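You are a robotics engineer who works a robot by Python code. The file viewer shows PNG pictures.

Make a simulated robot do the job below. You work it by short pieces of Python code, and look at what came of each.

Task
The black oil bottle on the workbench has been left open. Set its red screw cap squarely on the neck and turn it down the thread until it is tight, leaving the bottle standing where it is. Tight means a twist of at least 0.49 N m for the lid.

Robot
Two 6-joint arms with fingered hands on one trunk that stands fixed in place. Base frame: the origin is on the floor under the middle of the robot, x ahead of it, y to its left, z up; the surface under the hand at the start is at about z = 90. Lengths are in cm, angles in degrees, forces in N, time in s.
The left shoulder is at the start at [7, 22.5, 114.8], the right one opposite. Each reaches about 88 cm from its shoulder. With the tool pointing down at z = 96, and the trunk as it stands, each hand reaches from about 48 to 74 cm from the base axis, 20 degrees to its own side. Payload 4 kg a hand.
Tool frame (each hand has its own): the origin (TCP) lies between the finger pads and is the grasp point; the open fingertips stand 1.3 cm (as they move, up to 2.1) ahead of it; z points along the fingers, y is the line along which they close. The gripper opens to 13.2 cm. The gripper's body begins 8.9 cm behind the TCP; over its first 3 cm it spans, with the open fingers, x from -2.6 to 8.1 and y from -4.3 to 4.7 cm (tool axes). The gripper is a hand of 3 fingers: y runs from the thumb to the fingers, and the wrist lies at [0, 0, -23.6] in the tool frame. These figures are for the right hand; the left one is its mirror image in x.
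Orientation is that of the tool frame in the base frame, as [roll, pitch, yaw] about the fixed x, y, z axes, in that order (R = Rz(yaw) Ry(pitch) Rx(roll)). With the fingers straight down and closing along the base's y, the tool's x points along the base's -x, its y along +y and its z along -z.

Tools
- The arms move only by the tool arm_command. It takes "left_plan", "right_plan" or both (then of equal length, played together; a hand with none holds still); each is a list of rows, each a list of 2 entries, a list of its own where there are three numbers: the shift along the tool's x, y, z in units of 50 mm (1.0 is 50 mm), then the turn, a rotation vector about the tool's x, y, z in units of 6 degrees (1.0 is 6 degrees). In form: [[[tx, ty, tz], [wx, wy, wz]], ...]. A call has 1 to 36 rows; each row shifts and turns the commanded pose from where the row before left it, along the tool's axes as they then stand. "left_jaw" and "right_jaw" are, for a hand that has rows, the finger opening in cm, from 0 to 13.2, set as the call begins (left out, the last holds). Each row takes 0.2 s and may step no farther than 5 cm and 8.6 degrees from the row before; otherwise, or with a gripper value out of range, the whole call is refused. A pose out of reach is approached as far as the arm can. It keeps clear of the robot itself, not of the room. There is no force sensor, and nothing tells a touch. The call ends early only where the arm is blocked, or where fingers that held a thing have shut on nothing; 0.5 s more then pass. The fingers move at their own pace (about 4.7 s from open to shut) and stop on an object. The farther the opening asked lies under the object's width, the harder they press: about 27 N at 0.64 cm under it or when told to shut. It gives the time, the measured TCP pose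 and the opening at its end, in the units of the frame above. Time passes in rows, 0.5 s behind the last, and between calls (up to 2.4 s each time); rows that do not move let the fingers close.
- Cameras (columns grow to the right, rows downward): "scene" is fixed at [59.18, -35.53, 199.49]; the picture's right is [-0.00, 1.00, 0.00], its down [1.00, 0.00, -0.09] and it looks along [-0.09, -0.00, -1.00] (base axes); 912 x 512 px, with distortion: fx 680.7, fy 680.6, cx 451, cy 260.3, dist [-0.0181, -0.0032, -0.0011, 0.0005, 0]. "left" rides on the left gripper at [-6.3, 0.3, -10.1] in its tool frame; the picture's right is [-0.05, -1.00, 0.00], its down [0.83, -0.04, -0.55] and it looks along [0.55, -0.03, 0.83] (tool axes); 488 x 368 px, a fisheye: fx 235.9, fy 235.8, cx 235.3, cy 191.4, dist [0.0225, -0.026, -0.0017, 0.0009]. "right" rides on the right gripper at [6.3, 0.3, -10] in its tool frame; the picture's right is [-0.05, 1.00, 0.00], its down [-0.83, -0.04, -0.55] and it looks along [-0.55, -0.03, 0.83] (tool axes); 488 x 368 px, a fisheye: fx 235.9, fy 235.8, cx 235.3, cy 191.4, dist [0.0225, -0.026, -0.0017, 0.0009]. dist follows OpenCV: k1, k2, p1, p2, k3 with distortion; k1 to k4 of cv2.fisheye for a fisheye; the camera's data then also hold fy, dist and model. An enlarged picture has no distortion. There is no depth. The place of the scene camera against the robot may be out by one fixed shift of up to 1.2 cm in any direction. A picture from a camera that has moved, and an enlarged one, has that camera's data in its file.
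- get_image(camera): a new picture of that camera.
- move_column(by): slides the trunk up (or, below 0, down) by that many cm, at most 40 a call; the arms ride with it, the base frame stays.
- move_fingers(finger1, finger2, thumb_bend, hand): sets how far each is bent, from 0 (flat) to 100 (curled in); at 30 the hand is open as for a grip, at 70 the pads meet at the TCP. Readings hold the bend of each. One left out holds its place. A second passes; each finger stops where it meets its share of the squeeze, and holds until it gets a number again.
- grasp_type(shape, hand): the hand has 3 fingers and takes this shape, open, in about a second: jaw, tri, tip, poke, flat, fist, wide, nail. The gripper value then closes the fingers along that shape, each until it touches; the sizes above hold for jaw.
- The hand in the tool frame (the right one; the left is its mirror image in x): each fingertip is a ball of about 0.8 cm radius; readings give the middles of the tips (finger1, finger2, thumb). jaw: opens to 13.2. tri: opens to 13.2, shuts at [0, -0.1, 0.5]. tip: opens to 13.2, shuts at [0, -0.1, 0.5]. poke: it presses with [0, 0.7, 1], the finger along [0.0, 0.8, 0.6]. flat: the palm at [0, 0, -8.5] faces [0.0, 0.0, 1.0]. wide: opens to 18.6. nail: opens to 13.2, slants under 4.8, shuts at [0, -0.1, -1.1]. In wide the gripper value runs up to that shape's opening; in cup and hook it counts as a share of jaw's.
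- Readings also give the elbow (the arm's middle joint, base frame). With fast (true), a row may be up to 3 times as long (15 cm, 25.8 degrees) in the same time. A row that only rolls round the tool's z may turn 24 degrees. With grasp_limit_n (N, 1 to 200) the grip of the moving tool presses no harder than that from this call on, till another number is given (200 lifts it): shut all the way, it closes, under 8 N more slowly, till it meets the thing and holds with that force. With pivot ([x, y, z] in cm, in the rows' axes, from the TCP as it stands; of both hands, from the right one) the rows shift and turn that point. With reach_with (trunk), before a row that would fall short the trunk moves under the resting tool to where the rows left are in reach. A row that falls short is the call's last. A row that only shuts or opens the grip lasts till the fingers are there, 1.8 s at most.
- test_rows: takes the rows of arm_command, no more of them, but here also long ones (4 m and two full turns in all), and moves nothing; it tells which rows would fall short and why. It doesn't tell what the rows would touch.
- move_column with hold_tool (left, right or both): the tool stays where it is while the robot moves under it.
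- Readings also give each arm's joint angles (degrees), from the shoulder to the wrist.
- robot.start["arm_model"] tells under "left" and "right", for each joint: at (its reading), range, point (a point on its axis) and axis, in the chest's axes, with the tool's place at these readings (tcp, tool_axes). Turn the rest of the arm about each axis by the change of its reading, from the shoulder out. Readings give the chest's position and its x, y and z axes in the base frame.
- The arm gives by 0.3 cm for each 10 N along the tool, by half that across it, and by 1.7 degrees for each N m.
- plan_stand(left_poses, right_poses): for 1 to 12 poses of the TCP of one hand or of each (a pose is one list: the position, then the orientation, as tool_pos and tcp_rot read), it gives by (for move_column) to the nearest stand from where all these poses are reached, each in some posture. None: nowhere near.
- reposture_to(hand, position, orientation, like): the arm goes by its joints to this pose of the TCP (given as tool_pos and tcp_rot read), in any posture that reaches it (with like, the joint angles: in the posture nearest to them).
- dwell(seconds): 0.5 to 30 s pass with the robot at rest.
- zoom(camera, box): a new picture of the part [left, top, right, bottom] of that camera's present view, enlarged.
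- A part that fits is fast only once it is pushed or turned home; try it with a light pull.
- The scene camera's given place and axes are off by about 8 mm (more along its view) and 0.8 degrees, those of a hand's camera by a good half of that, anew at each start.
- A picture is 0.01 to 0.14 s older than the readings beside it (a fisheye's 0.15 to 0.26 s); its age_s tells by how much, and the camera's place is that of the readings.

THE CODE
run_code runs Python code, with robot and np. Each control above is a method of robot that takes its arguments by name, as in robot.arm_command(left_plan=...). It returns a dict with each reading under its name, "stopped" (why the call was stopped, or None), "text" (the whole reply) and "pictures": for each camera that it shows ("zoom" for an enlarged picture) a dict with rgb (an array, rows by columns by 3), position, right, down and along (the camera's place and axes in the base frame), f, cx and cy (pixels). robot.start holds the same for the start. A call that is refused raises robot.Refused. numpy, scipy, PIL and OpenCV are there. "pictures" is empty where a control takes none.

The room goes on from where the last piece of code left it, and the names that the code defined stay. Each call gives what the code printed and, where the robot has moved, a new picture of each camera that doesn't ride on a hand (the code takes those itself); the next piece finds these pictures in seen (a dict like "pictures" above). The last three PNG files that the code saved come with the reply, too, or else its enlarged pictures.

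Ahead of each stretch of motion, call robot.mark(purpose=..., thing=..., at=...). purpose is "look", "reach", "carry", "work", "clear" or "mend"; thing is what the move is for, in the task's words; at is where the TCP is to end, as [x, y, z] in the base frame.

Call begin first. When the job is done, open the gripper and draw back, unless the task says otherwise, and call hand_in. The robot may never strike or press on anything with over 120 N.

Request:
begin()

```text
The code runs in /workdir/runs/start0.
t: 0.0
left_tool_pos: [54.71, 22.58, 121.88]
left_tcp_rot: [-180.0, -0.1, 179.9]
left_opening: 13.19
left_shape: jaw
left_bend: [30.0, 30.0, 30.0]
left_fingertips: [[-1.21, 7.38, 0.55], [1.24, 7.4, 0.51], [-0.03, -7.47, 0.36]]
left_joint angles: [161.4, 0.0, 0.0, 72.8, 0.0, -87.6, 90.0]
left_elbow: [19.89, 22.42, 144.33]
right_tool_pos: [43.87, -45.38, 130.67]
right_tcp_rot: [-179.7, -3.1, -179.7]
right_opening: 13.19
right_shape: jaw
right_bend: [30.0, 30.0, 30.0]
right_fingertips: [[1.19, 7.39, 0.48], [-1.16, 7.3, 0.54], [0.08, -7.53, 0.42]]
right_joint angles: [171.9, 26.9, 0.0, 60.8, -28.8, -110.0, -103.9]
right_elbow: [14.16, -37.04, 142.64]
trunk travel left (down, up): [-68.1, 15.9]
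chest position: [2.24, -0.06, 114.72]
chest axes: [[0.9998, 0.0, -0.019], [0.0, 1.0, 0.0], [0.019, 0.0, 0.9998]]
at 0 s; pictures: scene
```

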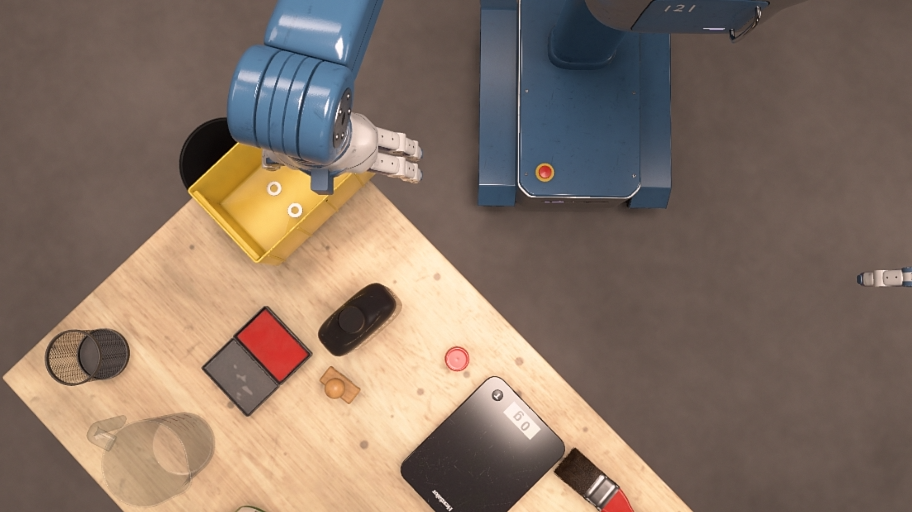

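```python
import numpy as np, json
from PIL import Image
print(robot.start.keys())
print(robot.start['arm_model'])
for k,v in robot.start['pictures'].items():
    print(k,{a:b for a,b in v.items() if a!='rgb'})
z=robot.zoom(camera='scene',box=[300,260,420,380]); print(z['text'])
Image.fromarray(z['pictures']['zoom']['rgb']).save('z1.png'); Z1=z['pictures']['zoom']
z=robot.zoom(camera='scene',box=[417,318,497,398]); print(z['text'])
Image.fromarray(z['pictures']['zoom']['rgb']).save('z2.png'); Z2=z['pictures']['zoom']
z=robot.get_image(camera='right'); print(z['text'])
Image.fromarray(z['pictures']['right']['rgb']).save('r.png'); R0=z['pictures']['right']
for v in (Z1,Z2,R0): print({a:b for a,b in v.items() if a!='rgb'})
```

```text
dict_keys(['stopped', 'text', 't', 'left_tool_pos', 'left_tcp_rot', 'left_opening', 'left_shape', 'left_bend', 'left_fingertips', 'left_joint angles', 'left_elbow', 'right_tool_pos', 'right_tcp_rot', 'right_opening', 'right_shape', 'right_bend', 'right_fingertips', 'right_joint angles', 'right_elbow', 'trunk travel left (down, up)', 'chest position', 'chest axes', 'pictures', 'arm_model'])
{'left': {'at': [161.36, 0.0, 0.0, 72.77, 0.0, -87.59, 90.0], 'range': [[-66.0, 170.0], [-23.0, 147.0], [0.0, 0.0], [2.0, 144.0], [-164.0, 164.0], [-115.0, 115.0], [-172.0, 172.0]], 'point': [[4.81, 15.5, 0.14], [4.81, 22.5, 0.14], [7.73, 22.5, 9.36], [17.4, 22.5, 29.99], [27.57, 22.5, 32.93], [49.16, 22.5, 32.81], [49.36, 22.5, 27.31]], 'axis': [[0.0, -1.0, 0.0], [-0.9535, 0.0, 0.3015], [0.0, 0.0, 0.0], [0.0, 1.0, 0.0], [-1.0, 0.0, 0.0055], [0.0, -1.0, 0.0], [-0.0366, 0.0, 0.9993]], 'slides': [False, False, False, False, False, False, False], 'tcp': [50.03, 22.5, 9.19], 'tool_axes': [[-0.9993, 0.0, -0.0366], [0.0, 1.0, 0.0], [0.0366, 0.0, -0.9993]]}, 'right':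 {'at': [171.94, 26.88, 0.0, 60.77, -28.77, -109.95, -103.91], 'range': [[-66.0, 170.0], [-23.0, 147.0], [0.0, 0.0], [2.0, 144.0], [-164.0, 164.0], [-115.0, 115.0], [-172.0, 172.0]], 'point': [[4.81, -15.5, 0.14], [4.81, -22.5, 0.14], [5.86, -26.88, 8.7], [11.28, -37.09, 28.33], [19.45, -40.51, 34.14], [39.28, -45.28, 41.19], [39.19, -45.29, 35.69]], 'axis': [[0.0, -1.0, 0.0], [0.9926, 0.0, -0.1213], [0.0, 0.0, 0.0], [0.0548, 0.8919, 0.4488], [0.9191, -0.2208, 0.3265], [-0.2359, -0.9718, 0.0069], [-0.0168, -0.003, -0.9999]], 'slides': [False, False, False, False, False, False, False], 'tcp': [38.89, -45.35, 17.56], 'tool_axes': [[-0.9998, -0.0045, 0.0168], [-0.0046, 1.0, -0.0029], [-0.0168, -0.003, -0.9999]]}}
scene {'position': array([ 59.18, -35.53, 199.49]), 'right': array([-0.003,  1.   ,  0.   ]), 'down': array([ 0.9958,  0.003 , -0.0914]), 'along': array([-9.140e-02, -3.000e-04, -9.958e-01]), 'f': 680.7, 'cx': 451.0, 'cy': 260.3, 'fy': 680.6, 'dist': array([-0.0181, -0.0032, -0.0011,  0.0005,  0.    ]), 'model': 'radial', 'age_s': 0.044}
right {'position': array([ 38.31, -45.12, 141.12]), 'right': array([ 0.0476,  0.9989, -0.0071]), 'down': array([ 0.8596, -0.0373,  0.5096]), 'along': array([ 0.5088, -0.0303, -0.8604]), 'f': 235.9, 'cx': 235.3, 'cy': 191.4, 'fy': 235.8, 'dist': array([ 0.0225, -0.026 , -0.0017,  0.0009]), 'model': 'fisheye', 'age_s': 0.21}
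left {'position': array([ 61.1 ,  22.75, 131.9 ]), 'right': array([ 5.140e-02, -9.986e-01,  5.000e-04]), 'down': array([-0.8303, -0.0425,  0.5557]), 'along': array([-0.5549, -0.029 , -0.8314]), 'f': 235.9, 'cx': 235.3, 'cy': 191.4, 'fy': 235.8, 'dist': array([ 0.0225, -0.026 , -0.0017,  0.0009]), 'model': 'fisheye', 'age_s': 0.171}
4.27 times; it has an f, cx and cy of its own
6.41 times; it has an f, cx and cy of its own
taken
{'position': array([ 59.18, -35.53, 199.49]), 'right': array([-0.003,  1.   ,  0.   ]), 'down': array([ 0.9958,  0.003 , -0.0914]), 'along': array([-9.140e-02, -3.000e-04, -9.958e-01]), 'f': 2905.6, 'cx': 845.0, 'cy': 1.3, 'age_s': 0.044}
{'position': array([ 59.18, -35.53, 199.49]), 'right': array([-0.003,  1.   ,  0.   ]), 'down': array([ 0.9958,  0.003 , -0.0914]), 'along': array([-9.140e-02, -3.000e-04, -9.958e-01]), 'f': 4361.4, 'cx': 417.4, 'cy': -370.0, 'age_s': 0.044}
{'position': array([ 38.31, -45.12, 141.12]), 'right': array([ 0.0476,  0.9989, -0.0071]), 'down': array([ 0.8596, -0.0373,  0.5096]), 'along': array([ 0.5088, -0.0303, -0.8604]), 'f': 235.9, 'cx': 235.3, 'cy': 191.4, 'fy': 235.8, 'dist': array([ 0.0225, -0.026 , -0.0017,  0.0009]), 'model': 'fisheye', 'age_s': 0.21}
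at 0 s; pictures: z1.png, z2.png, r.png
```

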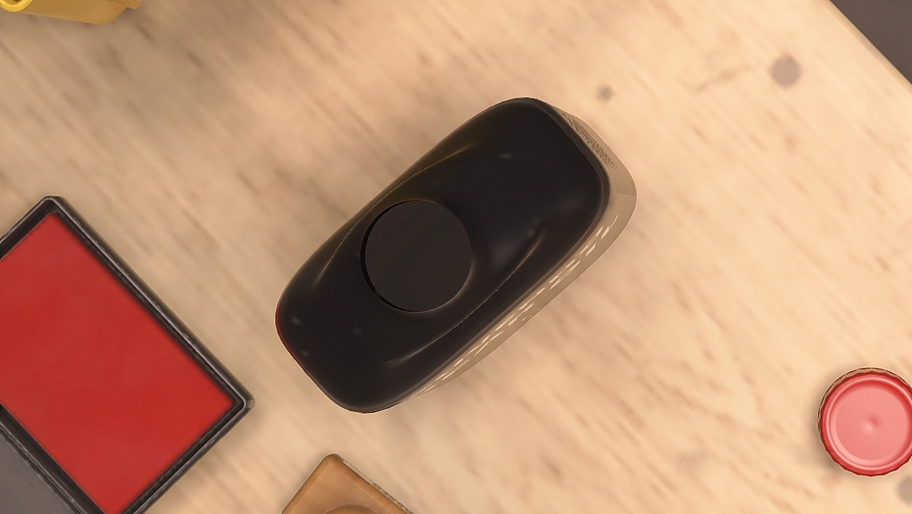

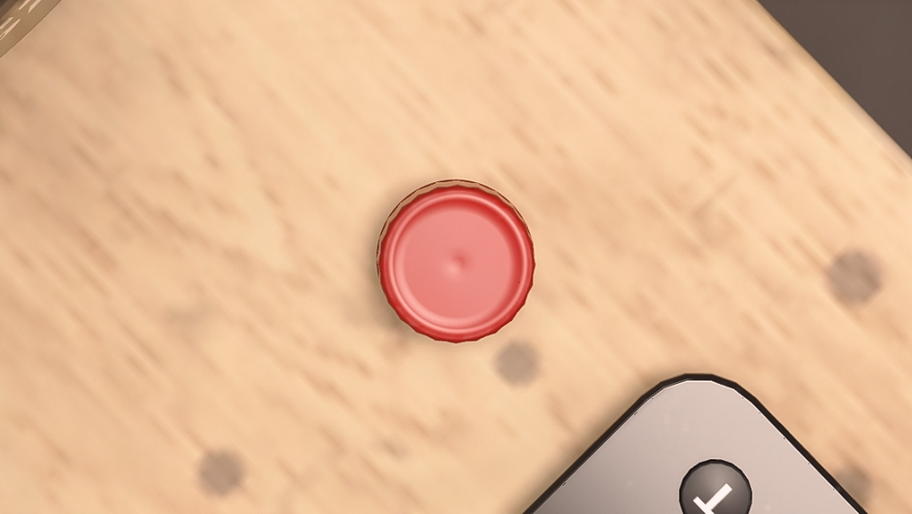

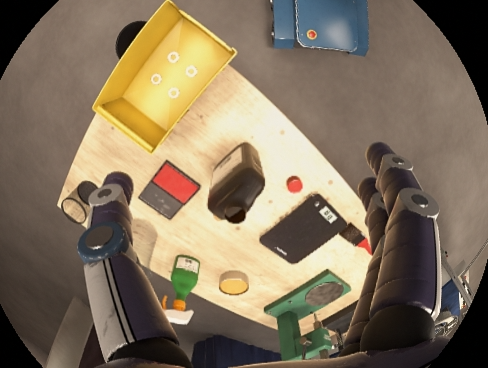

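```python
import cv2
from scipy.spatial.transform import Rotation as Rot
def ray(P,u,v):
    if P.get('model')=='fisheye':
        K=np.array([[P['f'],0,P['cx']],[0,P['fy'],P['cy']],[0,0,1]])
        xy=cv2.fisheye.undistortPoints(np.array([[[u,v]]],float),K,np.array(P['dist'],float))[0,0]
    elif P.get('model')=='radial':
        K=np.array([[P['f'],0,P['cx']],[0,P['fy'],P['cy']],[0,0,1]])
        xy=cv2.undistortPoints(np.array([[[u,v]]],float),K,np.array(P['dist'],float))[0,0]
    else:
        xy=[(u-P['cx'])/P['f'],(v-P['cy'])/P['f']]
    d=xy[0]*np.array(P['right'])+xy[1]*np.array(P['down'])+np.array(P['along'])
    return np.array(P['position'],float),d/np.linalg.norm(d)
def atz(P,u,v,z):
    o,d=ray(P,u,v); return o+d*(z-o[2])/d[2]
def proj(P,X):
    X=np.atleast_2d(np.array(X,float))-np.array(P['position'])
    c=np.stack([X@np.array(P['right']),X@np.array(P['down']),X@np.array(P['along'])],1)
    if P.get('model')=='fisheye':
        K=np.array([[P['f'],0,P['cx']],[0,P['fy'],P['cy']],[0,0,1]])
        return cv2.fisheye.projectPoints(c[None],np.zeros(3),np.zeros(3),K,np.array(P['dist'],float))[0].reshape(-1,2)
    if P.get('model')=='radial':
        K=np.array([[P['f'],0,P['cx']],[0,P['fy'],P['cy']],[0,0,1]])
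        return cv2.projectPoints(c,np.zeros(3),np.zeros(3),K,np.array(P['dist'],float))[0].reshape(-1,2)
    return np.stack([P['cx']+P['f']*c[:,0]/c[:,2],P['cy']+P['f']*c[:,1]/c[:,2]],1)
def tri(rs):
    A=np.zeros((3,3));b=np.zeros(3)
    for o,d in rs:
        M=np.eye(3)-np.outer(d,d);A+=M;b+=M@o
    X=np.linalg.solve(A,b)
    return X,[np.linalg.norm(np.cross(X-o,d)) for o,d in rs]
def zoom(cam,box,name):
    z=robot.zoom(camera=cam,box=box); P=z['pictures']['zoom']
    Image.fromarray(P['rgb']).save(name); return P
ZR1=zoom('right',[185,130,285,230],'zr1.png')
ZR2=zoom('right',[264,154,324,214],'zr2.png')
L0=robot.get_image(camera='left')['pictures']['left']; Image.fromarray(L0['rgb']).save('l.png')
for v in (ZR1,ZR2): print({a:b for a,b in v.items() if a!='rgb'}, v['rgb'].shape)
```

```text
{'position': array([ 38.31, -45.12, 141.12]), 'right': array([ 0.0476,  0.9989, -0.0071]), 'down': array([ 0.8596, -0.0373,  0.5096]), 'along': array([ 0.5088, -0.0303, -0.8604]), 'f': 1110.6, 'cx': 245.3, 'cy': 300.9, 'age_s': 0.21} (488, 488, 3)
{'position': array([ 38.31, -45.12, 141.12]), 'right': array([ 0.0476,  0.9989, -0.0071]), 'down': array([ 0.8596, -0.0373,  0.5096]), 'along': array([ 0.5088, -0.0303, -0.8604]), 'f': 1776.5, 'cx': -217.2, 'cy': 303.2, 'age_s': 0.21} (488, 488, 3)
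at 0 s; pictures: zr1.png, zr2.png, l.png
```

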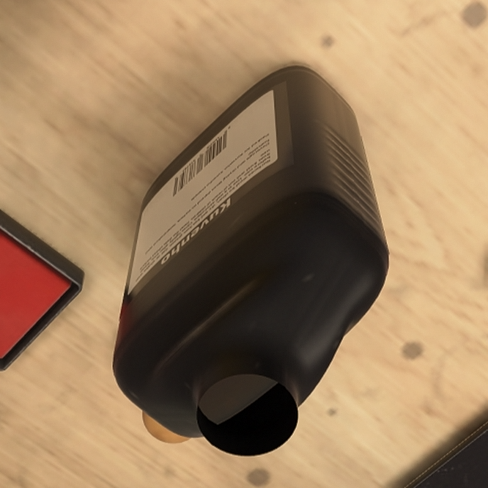

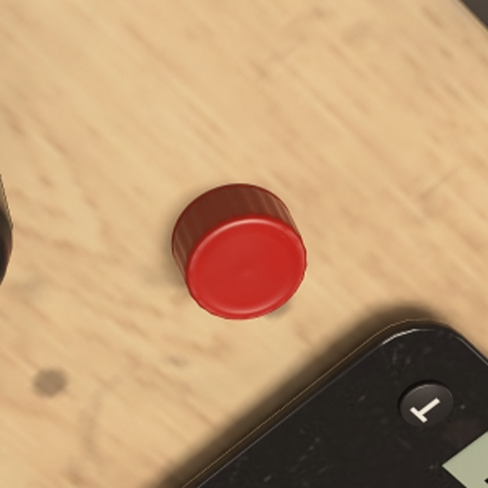

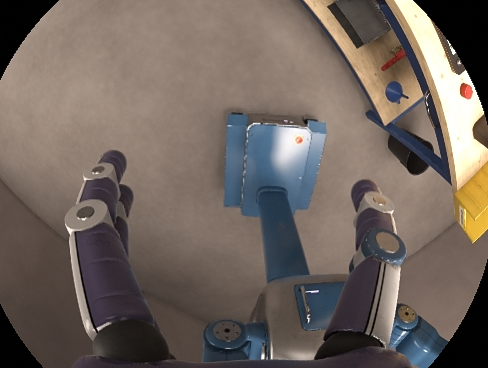

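```python
S0=robot.start['pictures']['scene']
print('cap top',tri([ray(Z2,457,264),ray(ZR2,247,268)]))
print('neck',tri([ray(Z1,417.5,255.5),ray(ZR1,248,414)]))
print('knot1',tri([ray(Z2,220,471),ray(ZR2,50,382)]))
print('knot2',tri([ray(Z1,785,70),ray(ZR1,475,14)]))
print('knot3',tri([ray(Z1,605,93),ray(ZR1,327,41)]))
print('T',tri([ray(Z2,715,497),ray(ZR2,426,408)]))
print('cap L',tri([ray(Z2,457,264),ray(L0,467.5,91)]),tri([ray(ZR2,247,268),ray(L0,467.5,91)]))
ZL=zoom('left',[408,50,488,150],'zl.png')
print({a:b for a,b in ZL.items() if a!='rgb'})
ZS=zoom('scene',[190,170,620,512],'zs.png')
```

```text
cap top (array([ 64.30435525, -33.96003533,  96.68907719]), [np.float64(0.7023891770196788), np.float64(0.7023891770196741)])
neck (array([ 58.71649274, -47.13609197, 113.77992072]), [np.float64(0.9594768694452173), np.float64(0.959476869445228)])
knot1 (array([ 69.33050041, -39.36838888,  94.62612729]), [np.float64(0.85889564324814), np.float64(0.8588956432481482)])
knot2 (array([ 51.9140927 , -37.22166147,  96.42435075]), [np.float64(0.5345583286179164), np.float64(0.5345583286179204)])
knot3 (array([ 52.77443458, -43.41253735,  96.34937701]), [np.float64(0.7088774629602733), np.float64(0.7088774629602765)])
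T (array([ 69.68453221, -27.97549641,  96.27029751]), [np.float64(0.6615882502350416), np.float64(0.661588250235034)])
cap L (array([ 65.61393938, -34.49964167,  90.57053956]), [np.float64(0.6777186039522705), np.float64(0.6777186039522877)]) (array([ 66.25123407, -32.16604029,  92.38785178]), [np.float64(0.20099625751093667), np.float64(0.20099625751092415)])
{'position': array([ 61.1 ,  22.75, 131.9 ]), 'right': array([ 5.140e-02, -9.986e-01,  5.000e-04]), 'down': array([-0.8303, -0.0425,  0.5557]), 'along': array([-0.5549, -0.029 , -0.8314]), 'f': 253.2, 'cx': -55.2, 'cy': 542.8, 'age_s': 0.171}
at 0 s; pictures: zl.png, zs.png
```

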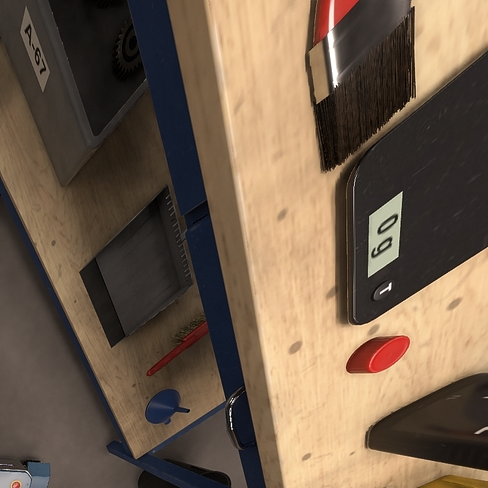

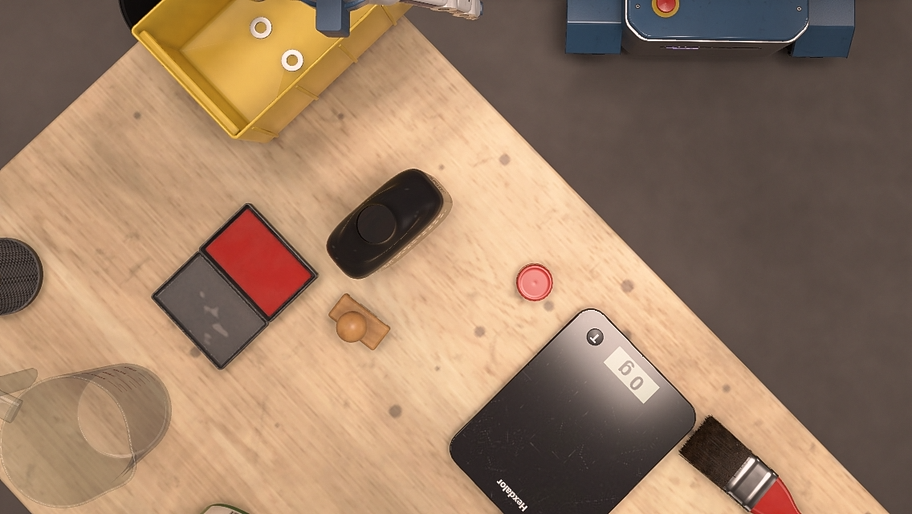

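```python
from scipy.optimize import least_squares
AM=robot.start['arm_model']
def fk(side,q,chest=None,axes=None,full=False):
    m=AM[side]; chest=np.array(robot.start['chest position'] if chest is None else chest); C=np.array(robot.start['chest axes'] if axes is None else axes).T
    R=np.eye(3);t=np.zeros(3);pts=[]
    for i in range(7):
        a=np.array(m['axis'][i]);p=np.array(m['point'][i])
        pts.append(chest+C@(R@p+t))
        if np.linalg.norm(a)<.5: continue
        Ri=Rot.from_rotvec(a/np.linalg.norm(a)*np.radians(q[i]-m['at'][i])).as_matrix()
        t=R@(p-Ri@p)+t;R=R@Ri
    P=chest+C@(R@np.array(m['tcp'])+t);RR=C@R@np.array(m['tool_axes']).T
    return (P,RR,pts) if full else (P,RR)
def RPY(r): return Rot.from_euler('xyz',r,degrees=True).as_matrix()
def ik(side,P,R,q0,chest=None):
    m=AM[side];idx=[0,1,3,4,5,6]
    lo=np.array([m['range'][i][0] for i in idx])-np.array([0,0,0,0,0,200]);hi=np.array([m['range'][i][1] for i in idx])+np.array([3,0,0,0,0,200])
    def f(x):
        q=np.zeros(7);q[idx]=x;p,r=fk(side,q,chest)
        return np.r_[p-P,20*Rot.from_matrix(r@R.T).as_rotvec()]
    s=least_squares(f,np.clip(np.array(q0,float)[idx],lo+1e-3,hi-1e-3),bounds=(lo,hi));q=np.zeros(7);q[idx]=s.x
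    return q,np.linalg.norm(s.fun)
np.set_printoptions(precision=2,suppress=True,linewidth=160)
q0=robot.start['right_joint angles']
print(fk('right',q0)[0],robot.start['right_tool_pos'])
for name,P in (('cap',[65.5,-33.5,92.5]),('above',[65.5,-33.5,115]),('neck',[59.5,-47.5,112])):
    for yaw in (180,200,220,240):
        print(name,yaw,*ik('right',np.array(P),RPY([180,0,yaw]),q0))
# left hand
zz=np.array([.62,-.78,0]);zz/=np.linalg.norm(zz)
for xx in ([0,0,1],[0,0,-1]):
    xx=np.array(xx,float);Rl=np.stack([xx,np.cross(zz,xx),zz],1)
    print(ik('left',np.array([54,-43,100]),Rl,robot.start['left_joint angles']))
    print(robot.plan_stand(left_poses=[[54,-43,100]+list(map(float,Rot.from_matrix(Rl).as_euler('xyz',degrees=True)))])['text'])
Rt=RPY(robot.start['right_tcp_rot']);Pt=np.array(robot.start['right_tool_pos'])
print(proj(R0,Pt+np.array(robot.start['right_fingertips'])@Rt.T))
print(Rt.T@(R0['position']-Pt),Rt.T@R0['right'],Rt.T@R0['down'],Rt.T@R0['along'])
Image.fromarray(R0['rgb']).resize((1464,1104),Image.LANCZOS).save('r3.png')
```

```text
[ 41.44 -45.42 131.49] [43.87, -45.38, 130.67]
cap 180 [119.27  11.95   0.    55.29  -6.5  -63.59 -97.57] 1.4793880865334133e-14
cap 200 [ 119.27   11.95    0.     55.3    -6.5   -63.59 -117.57] 2.1414921858959822e-14
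cap 220 [ 119.28   11.96    0.     55.3    -6.5   -63.59 -137.57] 4.305720347789039e-14
cap 240 [ 119.27   11.96    0.     55.3    -6.5   -63.59 -157.57] 2.0035001249642638e-14
above 180 [ 122.24    9.97    0.     19.93   -5.43 -101.88  -99.58] 1.358644040462471e-12
above 200 [ 122.26    9.98    0.     19.95   -5.43 -101.86 -119.58] 1.152369152287369e-12
above 220 [ 122.26    9.98    0.     19.96   -5.43 -101.86 -139.58] 1.7175530058372318e-12
above 240 [ 122.26    9.98    0.     19.96   -5.43 -101.86 -159.59] 3.0736590914277447e-12
neck 180 [ 135.25   25.73    0.     43.24  -17.97  -89.08 -108.44] 4.7720170029920805e-14
neck 200 [ 135.26   25.73    0.     43.25  -17.97  -89.07 -128.44] 4.787250621442614e-14
neck 220 [ 135.26   25.74    0.     43.25  -17.98  -89.07 -148.44] 5.176517338423995e-14
neck 240 [ 135.26   25.74    0.     43.24  -17.98  -89.08 -168.45] 4.342668251162311e-14
(array([ 70.09, -23.  ,   0.  ,   2.  ,  98.9 , -66.71, 152.46]), np.float64(23.374022955906096))
by: None
(array([ 70.08, -23.  ,   0.  ,   2.  ,  98.89, -66.71, -27.57]), np.float64(23.372886752382726))
by: None
[[370.95 152.5 ]
 [360.6  188.05]
 [106.8  182.79]]
[  6.12   0.24 -10.14] [-0.05  1.   -0.  ] [-0.83 -0.04 -0.56] [-0.55 -0.03  0.83]
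at 0 s; pictures: scene, r3.png
```

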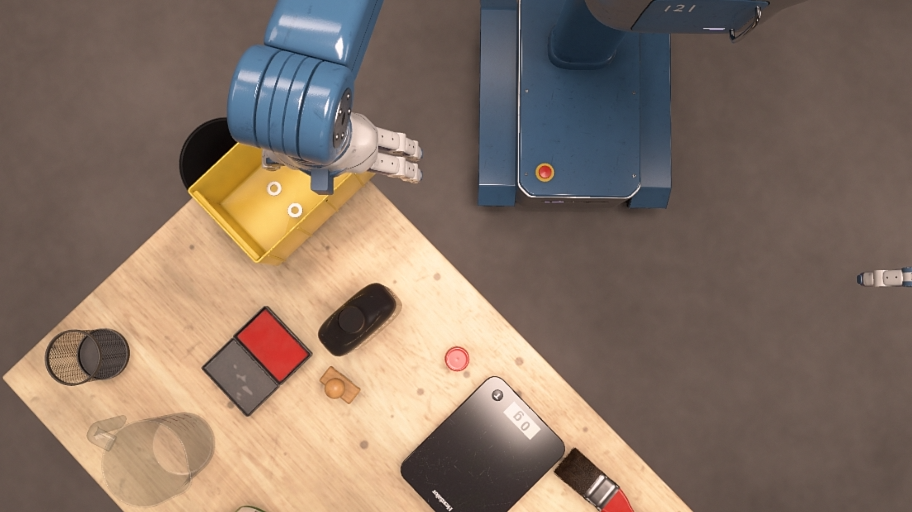

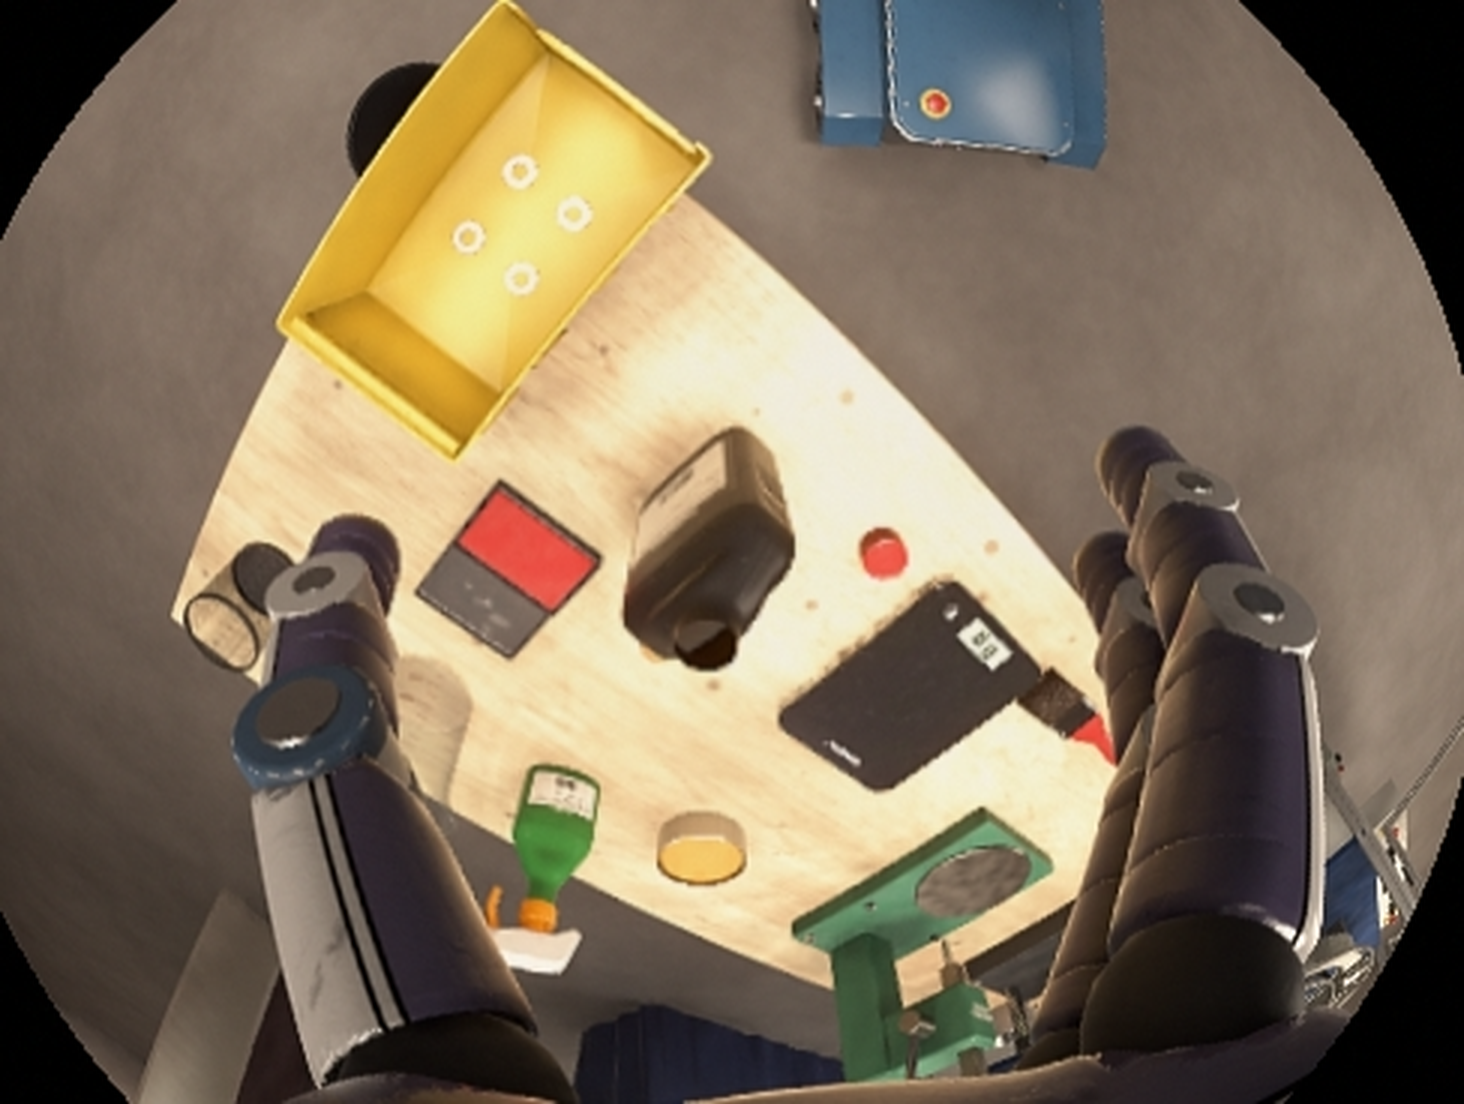

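```python
from scipy.spatial.transform import Slerp
cmdP=np.array(robot.start['right_tool_pos'],float);cmdR=RPY(robot.start['right_tcp_rot'])
LOG=[]
def DOWN(yaw): return RPY([180,0,yaw])
def rows_from(poses,P=None,R=None):
    P=cmdP.copy() if P is None else P;R=cmdR.copy() if R is None else R;rows=[]
    for p,r in poses:
        rows.append([[float(a) for a in R.T@(np.array(p)-P)/5],[float(a) for a in np.degrees(Rot.from_matrix(R.T@r).as_rotvec())/6]])
        P=np.array(p,float);R=r
    return rows
def path(ctrl,R1,n,ease=True):
    pts=[cmdP.copy()]+[np.array(c,float) for c in ctrl];sl=Slerp([0,1],Rot.from_matrix([cmdR,R1]));out=[]
    for i in range(1,n+1):
        s=i/n
        if ease: s=0.5*s+0.5*(3*s*s-2*s**3)
        q=pts
        while len(q)>1: q=[(1-s)*a+s*b for a,b in zip(q,q[1:])]
        out.append((q[0],sl(min(s,1)).as_matrix()))
    return out
def show(r):
    P=np.array(r['right_tool_pos']);R=RPY(r['right_tcp_rot'])
    print('t',r['t'],'stop',r['stopped'],'pos',P,'rot',r['right_tcp_rot'],'open',r['right_opening'],'| dP',P-cmdP,'dR',np.degrees(Rot.from_matrix(R@cmdR.T).as_rotvec()))
    print('   q',r['right_joint angles'],'tips',r['right_fingertips'],'bend',r['right_bend'],'chest',r['chest position'])
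def go(poses,**kw):
    global cmdP,cmdR,last
    r=robot.arm_command(right_plan=rows_from(poses),**kw)
    cmdP=np.array(poses[-1][0],float);cmdR=poses[-1][1];last=r;LOG.append((cmdP.copy(),cmdR.copy(),r));show(r);return r
VIEWS=[]
def snap(r,name=None):
    full=robot.get_image(camera='right')['pictures']['right']
    tiles=[]
    for l in (70,185,300):
        for t in (0,110,220):
            tiles.append(robot.zoom(camera='right',box=[l,t,l+125,t+125])['pictures']['zoom'])
    V=dict(full=full,tiles=tiles,r=r,cmd=(cmdP.copy(),cmdR.copy()));VIEWS.append(V)
    if name: Image.fromarray(full['rgb']).resize((976,736),Image.LANCZOS).save(name)
    return V
snap(robot.start)
poses=path([[56,-39,121]],DOWN(200),8)
print(robot.test_rows(right_plan=rows_from(poses))['text'])
robot.mark(purpose='reach',thing='red screw cap',at=[65.5,-33.5,92.5])
r=go(poses,right_jaw=7.0)
print(r['text'],r['pictures'].keys())
V=snap(r,'v1.png')
```

```text
every row is in reach
right fingertips at the last pose, as now bent (base frame): [[52.3, -32.4, 120.6], [54.5, -31.6, 120.6], [58.5, -46.0, 120.7]]
t 2.8 stop None pos [ 55.89 -39.09 120.94] rot [179.9, 0.0, -159.8] open 6.94 | dP [-0.11 -0.09 -0.06] dR [0.09 0.03 0.2 ]
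   q [155.9, 19.5, 0.0, 61.7, -17.5, -91.7, -119.3] tips [[1.2, 4.28, 0.5], [-1.16, 4.31, 0.47], [-0.05, -4.43, 0.36]] bend [49.0, 49.0, 49.0] chest [2.13, -0.01, 114.65]
t: 2.8
left_tool_pos: [54.75, 22.61, 121.76]
left_tcp_rot: [-180.0, -0.2, 179.9]
left_opening: 13.19
left_shape: jaw
left_bend: [30.0, 30.0, 30.0]
left_fingertips: [[-1.21, 7.38, 0.55], [1.24, 7.4, 0.51], [-0.03, -7.47, 0.36]]
left_joint angles: [161.3, 0.0, 0.0, 72.9, 0.0, -87.5, 90.0]
left_elbow: [19.89, 22.42, 144.33]
right_tool_pos: [55.89, -39.09, 120.94]
right_tcp_rot: [179.9, 0.0, -159.8]
right_opening: 6.94
right_shape: jaw
right_bend: [49.0, 49.0, 49.0]
right_fingertips: [[1.2, 4.28, 0.5], [-1.16, 4.31, 0.47], [-0.05, -4.43, 0.36]]
right_joint angles: [155.9, 19.5, 0.0, 61.7, -17.5, -91.7, -119.3]
right_elbow: [22.3, -33.37, 141.35]
right joints allow a turn about the tool's z of: [290.0, -50.0]
trunk travel left (down, up): [-68.1, 15.9]
chest position: [2.13, -0.01, 114.65]
chest axes: [[0.9998, 0.0, -0.019], [0.0, 1.0, 0.0], [0.019, 0.0, 0.9998]] dict_keys([])
at 3 s; pictures: scene, v1.png
```

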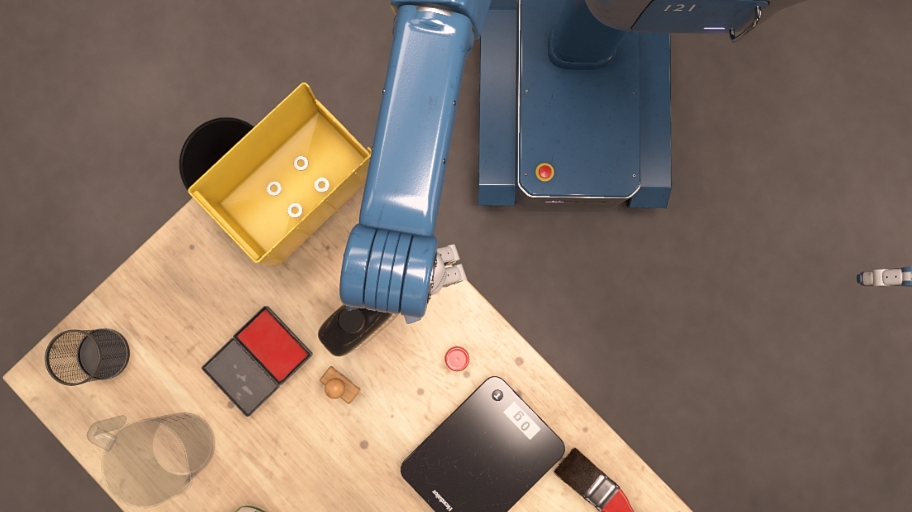

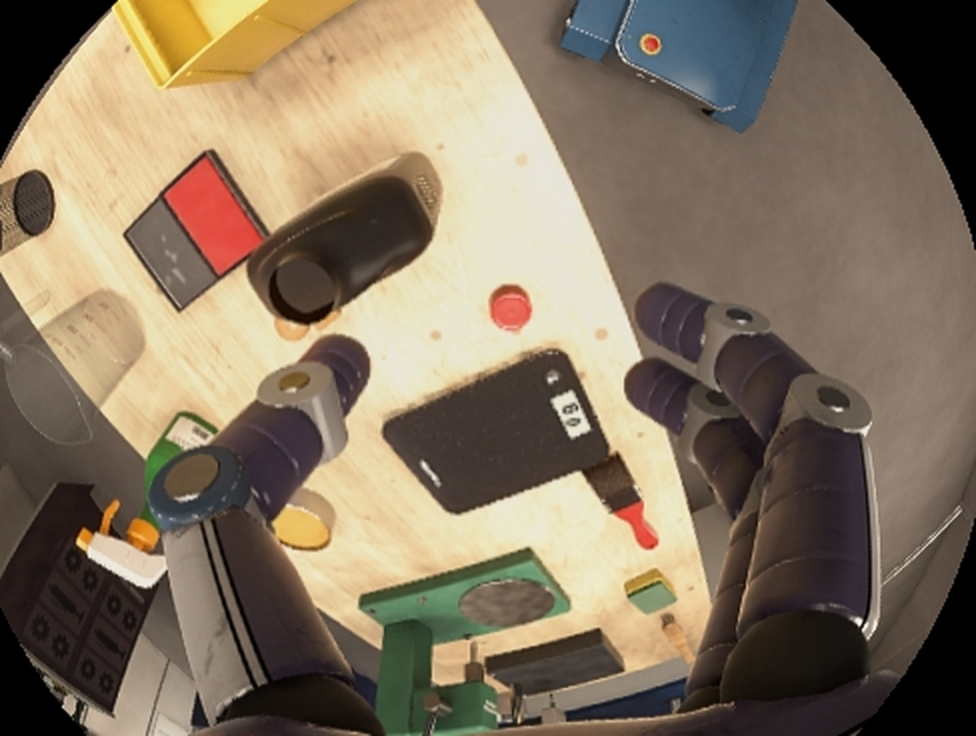

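```python
N1=zoom('right',[121,113,181,173],'n1.png')
C1=zoom('right',[225,124,285,184],'c1.png')
def ortho(P,z,x0=35,x1=90,y0=-75,y1=-10,res=0.05):
    xs=np.arange(x0,x1,res);ys=np.arange(y0,y1,res);X,Y=np.meshgrid(xs,ys,indexing='ij')
    W=np.stack([X.ravel(),Y.ravel(),np.full(X.size,z)],1)
    uv=proj(P,W).astype(np.float32)
    uv[(W-P['position'])@P['along']<1]=-10
    mx=uv[:,0].reshape(X.shape);my=uv[:,1].reshape(X.shape)
    h,w=P['rgb'].shape[:2]
    return cv2.remap(P['rgb'],mx,my,cv2.INTER_LINEAR),(mx>1)&(mx<w-2)&(my>1)&(my<h-2)
def mosaic(V,z):
    out=None
    for k,T in enumerate(V['tiles']):
        im,m=ortho(T,z)
        if out is None: out=np.zeros_like(im)
        out[m]=im[m]
    return out
M0=mosaic(VIEWS[0],90);M1=mosaic(VIEWS[1],90)
Image.fromarray(np.hstack([M0,M1])).save('m.png')
for V in VIEWS:
    r=V['r'];Rt=RPY(r['right_tcp_rot']);Pt=np.array(r['right_tool_pos']);F=V['full']
    print(Rt.T@(F['position']-Pt),*[np.round(Rt.T@F[k]*100,2) for k in ('right','down','along')])
```

```text
[  6.12   0.24 -10.14] [-5.31 99.86 -0.1 ] [-83.06  -4.47 -55.51] [-55.44  -2.86  83.18]
[  6.25   0.12 -10.14] [-5.22 99.87 -0.03] [-83.    -4.35 -55.6 ] [-55.53  -2.89  83.13]
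at 3 s; pictures: n1.png, c1.png
```

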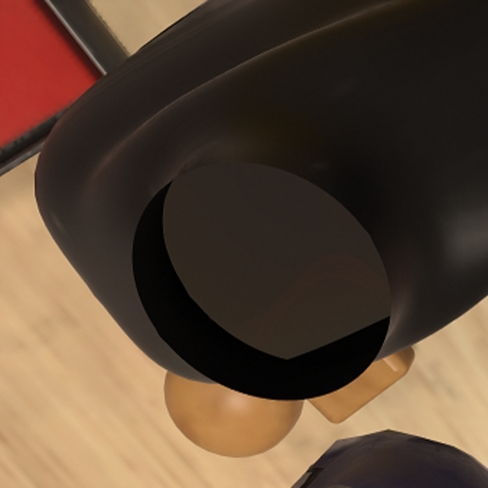

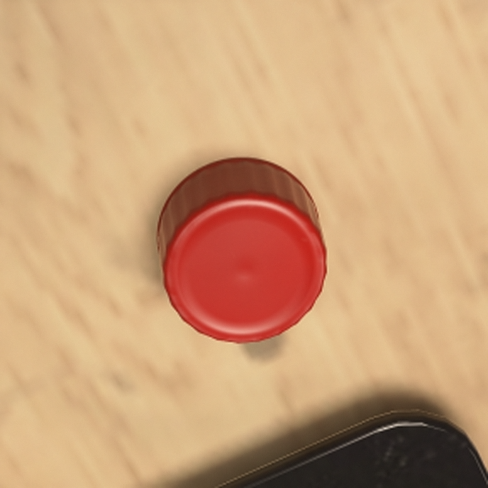

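View /workdir/runs/start0/m.png

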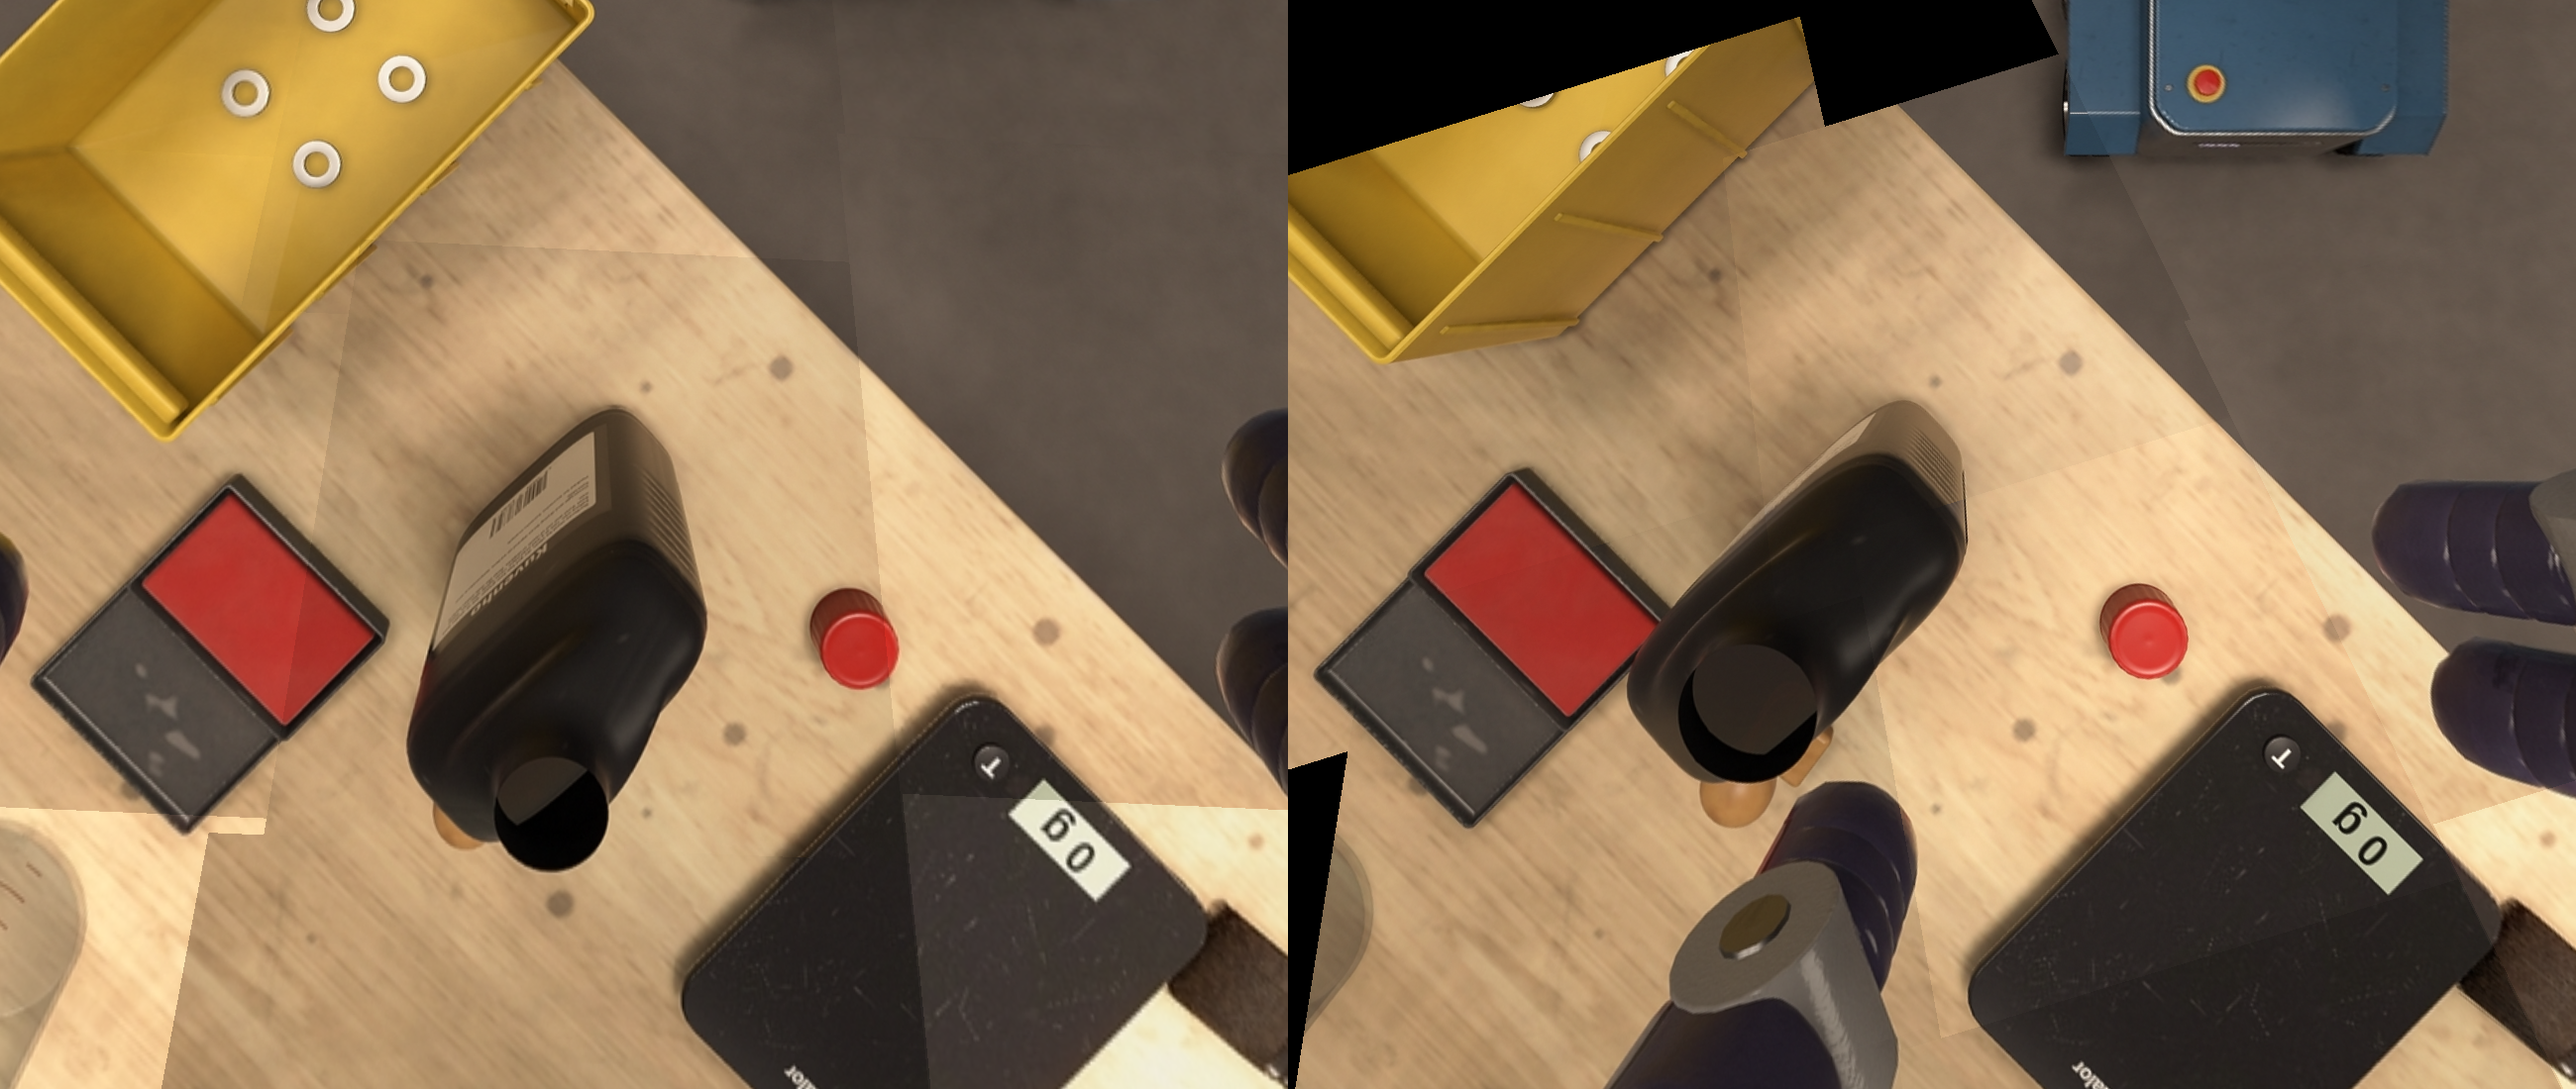

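```python
ST=[robot.zoom(camera='scene',box=b)['pictures']['zoom'] for b in ([190,190,440,330],[380,190,630,330],[190,300,440,440],[380,300,630,440],[220,372,470,512])]
SV=dict(tiles=ST,full=ST[0])
X0,Y0,RES=35,-75,0.05
def feat(V,z=90):
    G=None
    for T in V['tiles']:
        im,m=ortho(T,z);hsv=cv2.cvtColor(im,cv2.COLOR_RGB2HSV)
        wood=m&(hsv[...,0]>9)&(hsv[...,0]<26)&(hsv[...,1]>40)&(hsv[...,1]<140)&(hsv[...,2]>110)
        wood=cv2.erode(cv2.morphologyEx(wood.astype(np.uint8),cv2.MORPH_CLOSE,np.ones((7,7))),np.ones((19,19)))>0
        g=np.log(im[...,2].astype(np.float32)+im[...,1]+10);h=cv2.GaussianBlur(g,(0,0),1.2)-cv2.GaussianBlur(g,(0,0),4)
        if G is None: G=np.zeros_like(h);M=np.zeros_like(m)
        G[wood]=h[wood];M|=wood
    V['G']=G;V['M']=M
def match(A,B,w=22,s=40,step=35,th=.65):
    out=[]
    for i in range(w+s,A['G'].shape[0]-w-s,step):
        for j in range(w+s,A['G'].shape[1]-w-s,step):
            if not A['M'][i-w:i+w+1,j-w:j+w+1].all(): continue
            c=cv2.matchTemplate(B['G'][i-w-s:i+w+s+1,j-w-s:j+w+s+1],A['G'][i-w:i+w+1,j-w:j+w+1],cv2.TM_CCOEFF_NORMED)
            a,b=np.unravel_index(np.argmax(c),c.shape)
            if c[a,b]<th or a in(0,2*s) or b in (0,2*s): continue
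            ii,jj=i+a-s,j+b-s
            if not B['M'][ii-w:ii+w+1,jj-w:jj+w+1].all(): continue
            da=.5*(c[a-1,b]-c[a+1,b])/(c[a-1,b]-2*c[a,b]+c[a+1,b]);db=.5*(c[a,b-1]-c[a,b+1])/(c[a,b-1]-2*c[a,b]+c[a,b+1])
            out.append([X0+i*RES,Y0+j*RES,90,X0+(ii+da)*RES,Y0+(jj+db)*RES,90])
    return np.array(out).reshape(-1,6)
for V in VIEWS+[SV]: feat(V)
MT={(0,1):match(VIEWS[0],VIEWS[1]),(0,'s'):match(VIEWS[0],SV,s=70),(1,'s'):match(VIEWS[1],SV,s=70)}
for k,m in MT.items(): print(k,len(m),np.median(m[:,3:]-m[:,:3],0))
CT=np.array([6.27,0.27,-10.05]);CR=np.array([[-.0525,.9986,0],[-.8303,-.044,-.5556],[-.555,-.029,.8314]]).T
u_,_,v_=np.linalg.svd(CR);CR=u_@v_
def toolpose(F):
    Rc=np.stack([F['right'],F['down'],F['along']],1);R=Rc@CR.T;return F['position']-R@CT,R
def corr(x,k):
    # returns corrected origin and rotation to apply on nominal rays
    if k=='s': return SV['full']['position']+x[7:10],Rot.from_rotvec(np.radians(x[10:13])).as_matrix()
    F=VIEWS[k]['full'];P,R=toolpose(F);e=x[13+6*k:19+6*k]
    E=Rot.from_rotvec(np.radians(e[3:])).as_matrix()
    return P+e[:3]+E@R@(CT+x[1:4]),E@R@Rot.from_rotvec(np.radians(x[4:7])).as_matrix()@R.T
def getV(k): return SV if k=='s' else VIEWS[k]
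def cray(x,k,P,u,v):
    o,E=corr(x,k);return o,E@ray(P,u,v)[1]
PTS={};EXTRA=[]
def resid(x):
    out=[[(x[0]-90)/2],x[1:4]/.3,x[4:7]/.35,x[7:10]/1.,x[10:13]/.6]
    for k in range(len(VIEWS)):
        e=x[13+6*k:19+6*k];P,R=toolpose(VIEWS[k]['full']);r=VIEWS[k]['r']
        out+=[e[:3]/.06,e[3:]/.08,(P+e[:3]-np.array(r['right_tool_pos']))/.1]
    for (a,b),m in MT.items():
        if not len(m): continue
        W=[]
        for k,p in ((a,m[:,:3]),(b,m[:,3:])):
            o,E=corr(x,k);d=(p-getV(k)['full']['position'])@E.T;W.append(o+d*((x[0]-o[2])/d[:,2])[:,None])
        e=((W[0]-W[1])[:,:2]/.04).ravel();out.append(np.sign(e)*np.sqrt(np.log1p(e**2)))
    for nm,obs in PTS.items():
        rs=[cray(x,*o) for o in obs];X,_=tri(rs)
        for o,d in rs: out.append(np.cross(X-o,d)/.04)
    for f in EXTRA: out.append(f(x))
    return np.concatenate(out)
def solve():
    global XS
    x=np.zeros(13+6*len(VIEWS));x[0]=90
    if 'XS' in globals(): x[:len(XS)]=XS
    s=least_squares(resid,x);XS=s.x;sd=np.sqrt(np.diag(np.linalg.inv(s.jac.T@s.jac)))
    print('cost',s.cost,len(s.fun),'table',XS[0],sd[0],'mount',XS[1:7],sd[1:7],'scene',XS[7:13]);print(XS[13:].reshape(-1,6))
    for nm,obs in PTS.items(): print(nm,*[np.array(a) for a in tri([cray(XS,*o) for o in obs])])
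PTS['cap']=[('s',Z2,457,264),(0,ZR2,247,269),(1,C1,245,269)]
PTS['neck']=[('s',Z1,417.5,255.5),(0,ZR1,248,414),(1,N1,262,278)]
solve()
```

```text
(0, 1) 196 [-0.26  0.04  0.  ]
(0, 's') 160 [-2.16 -2.36  0.  ]
(1, 's') 144 [-1.82 -2.36  0.  ]
cost 94.5640489174168 1049 table 90.72615883099243 0.4107366425916048 mount [ 0.02 -0.3   0.02 -0.38  0.11  0.08] [0.2  0.22 0.29 0.08 0.07 0.26] scene [-0.19  1.3  -0.32  0.47 -0.79  0.65]
[[-0.06  0.01 -0.07  0.06  0.    0.01]
 [-0.    0.03  0.02 -0.03 -0.01 -0.01]]
cap [ 66.1  -32.29  92.68] [0.04 0.07 0.03]
neck [ 60.   -46.41 111.32] [0.03 0.04 0.05]
at 3 s; pictures: 040_zoom.png, 041_zoom.png, 042_zoom.png
```

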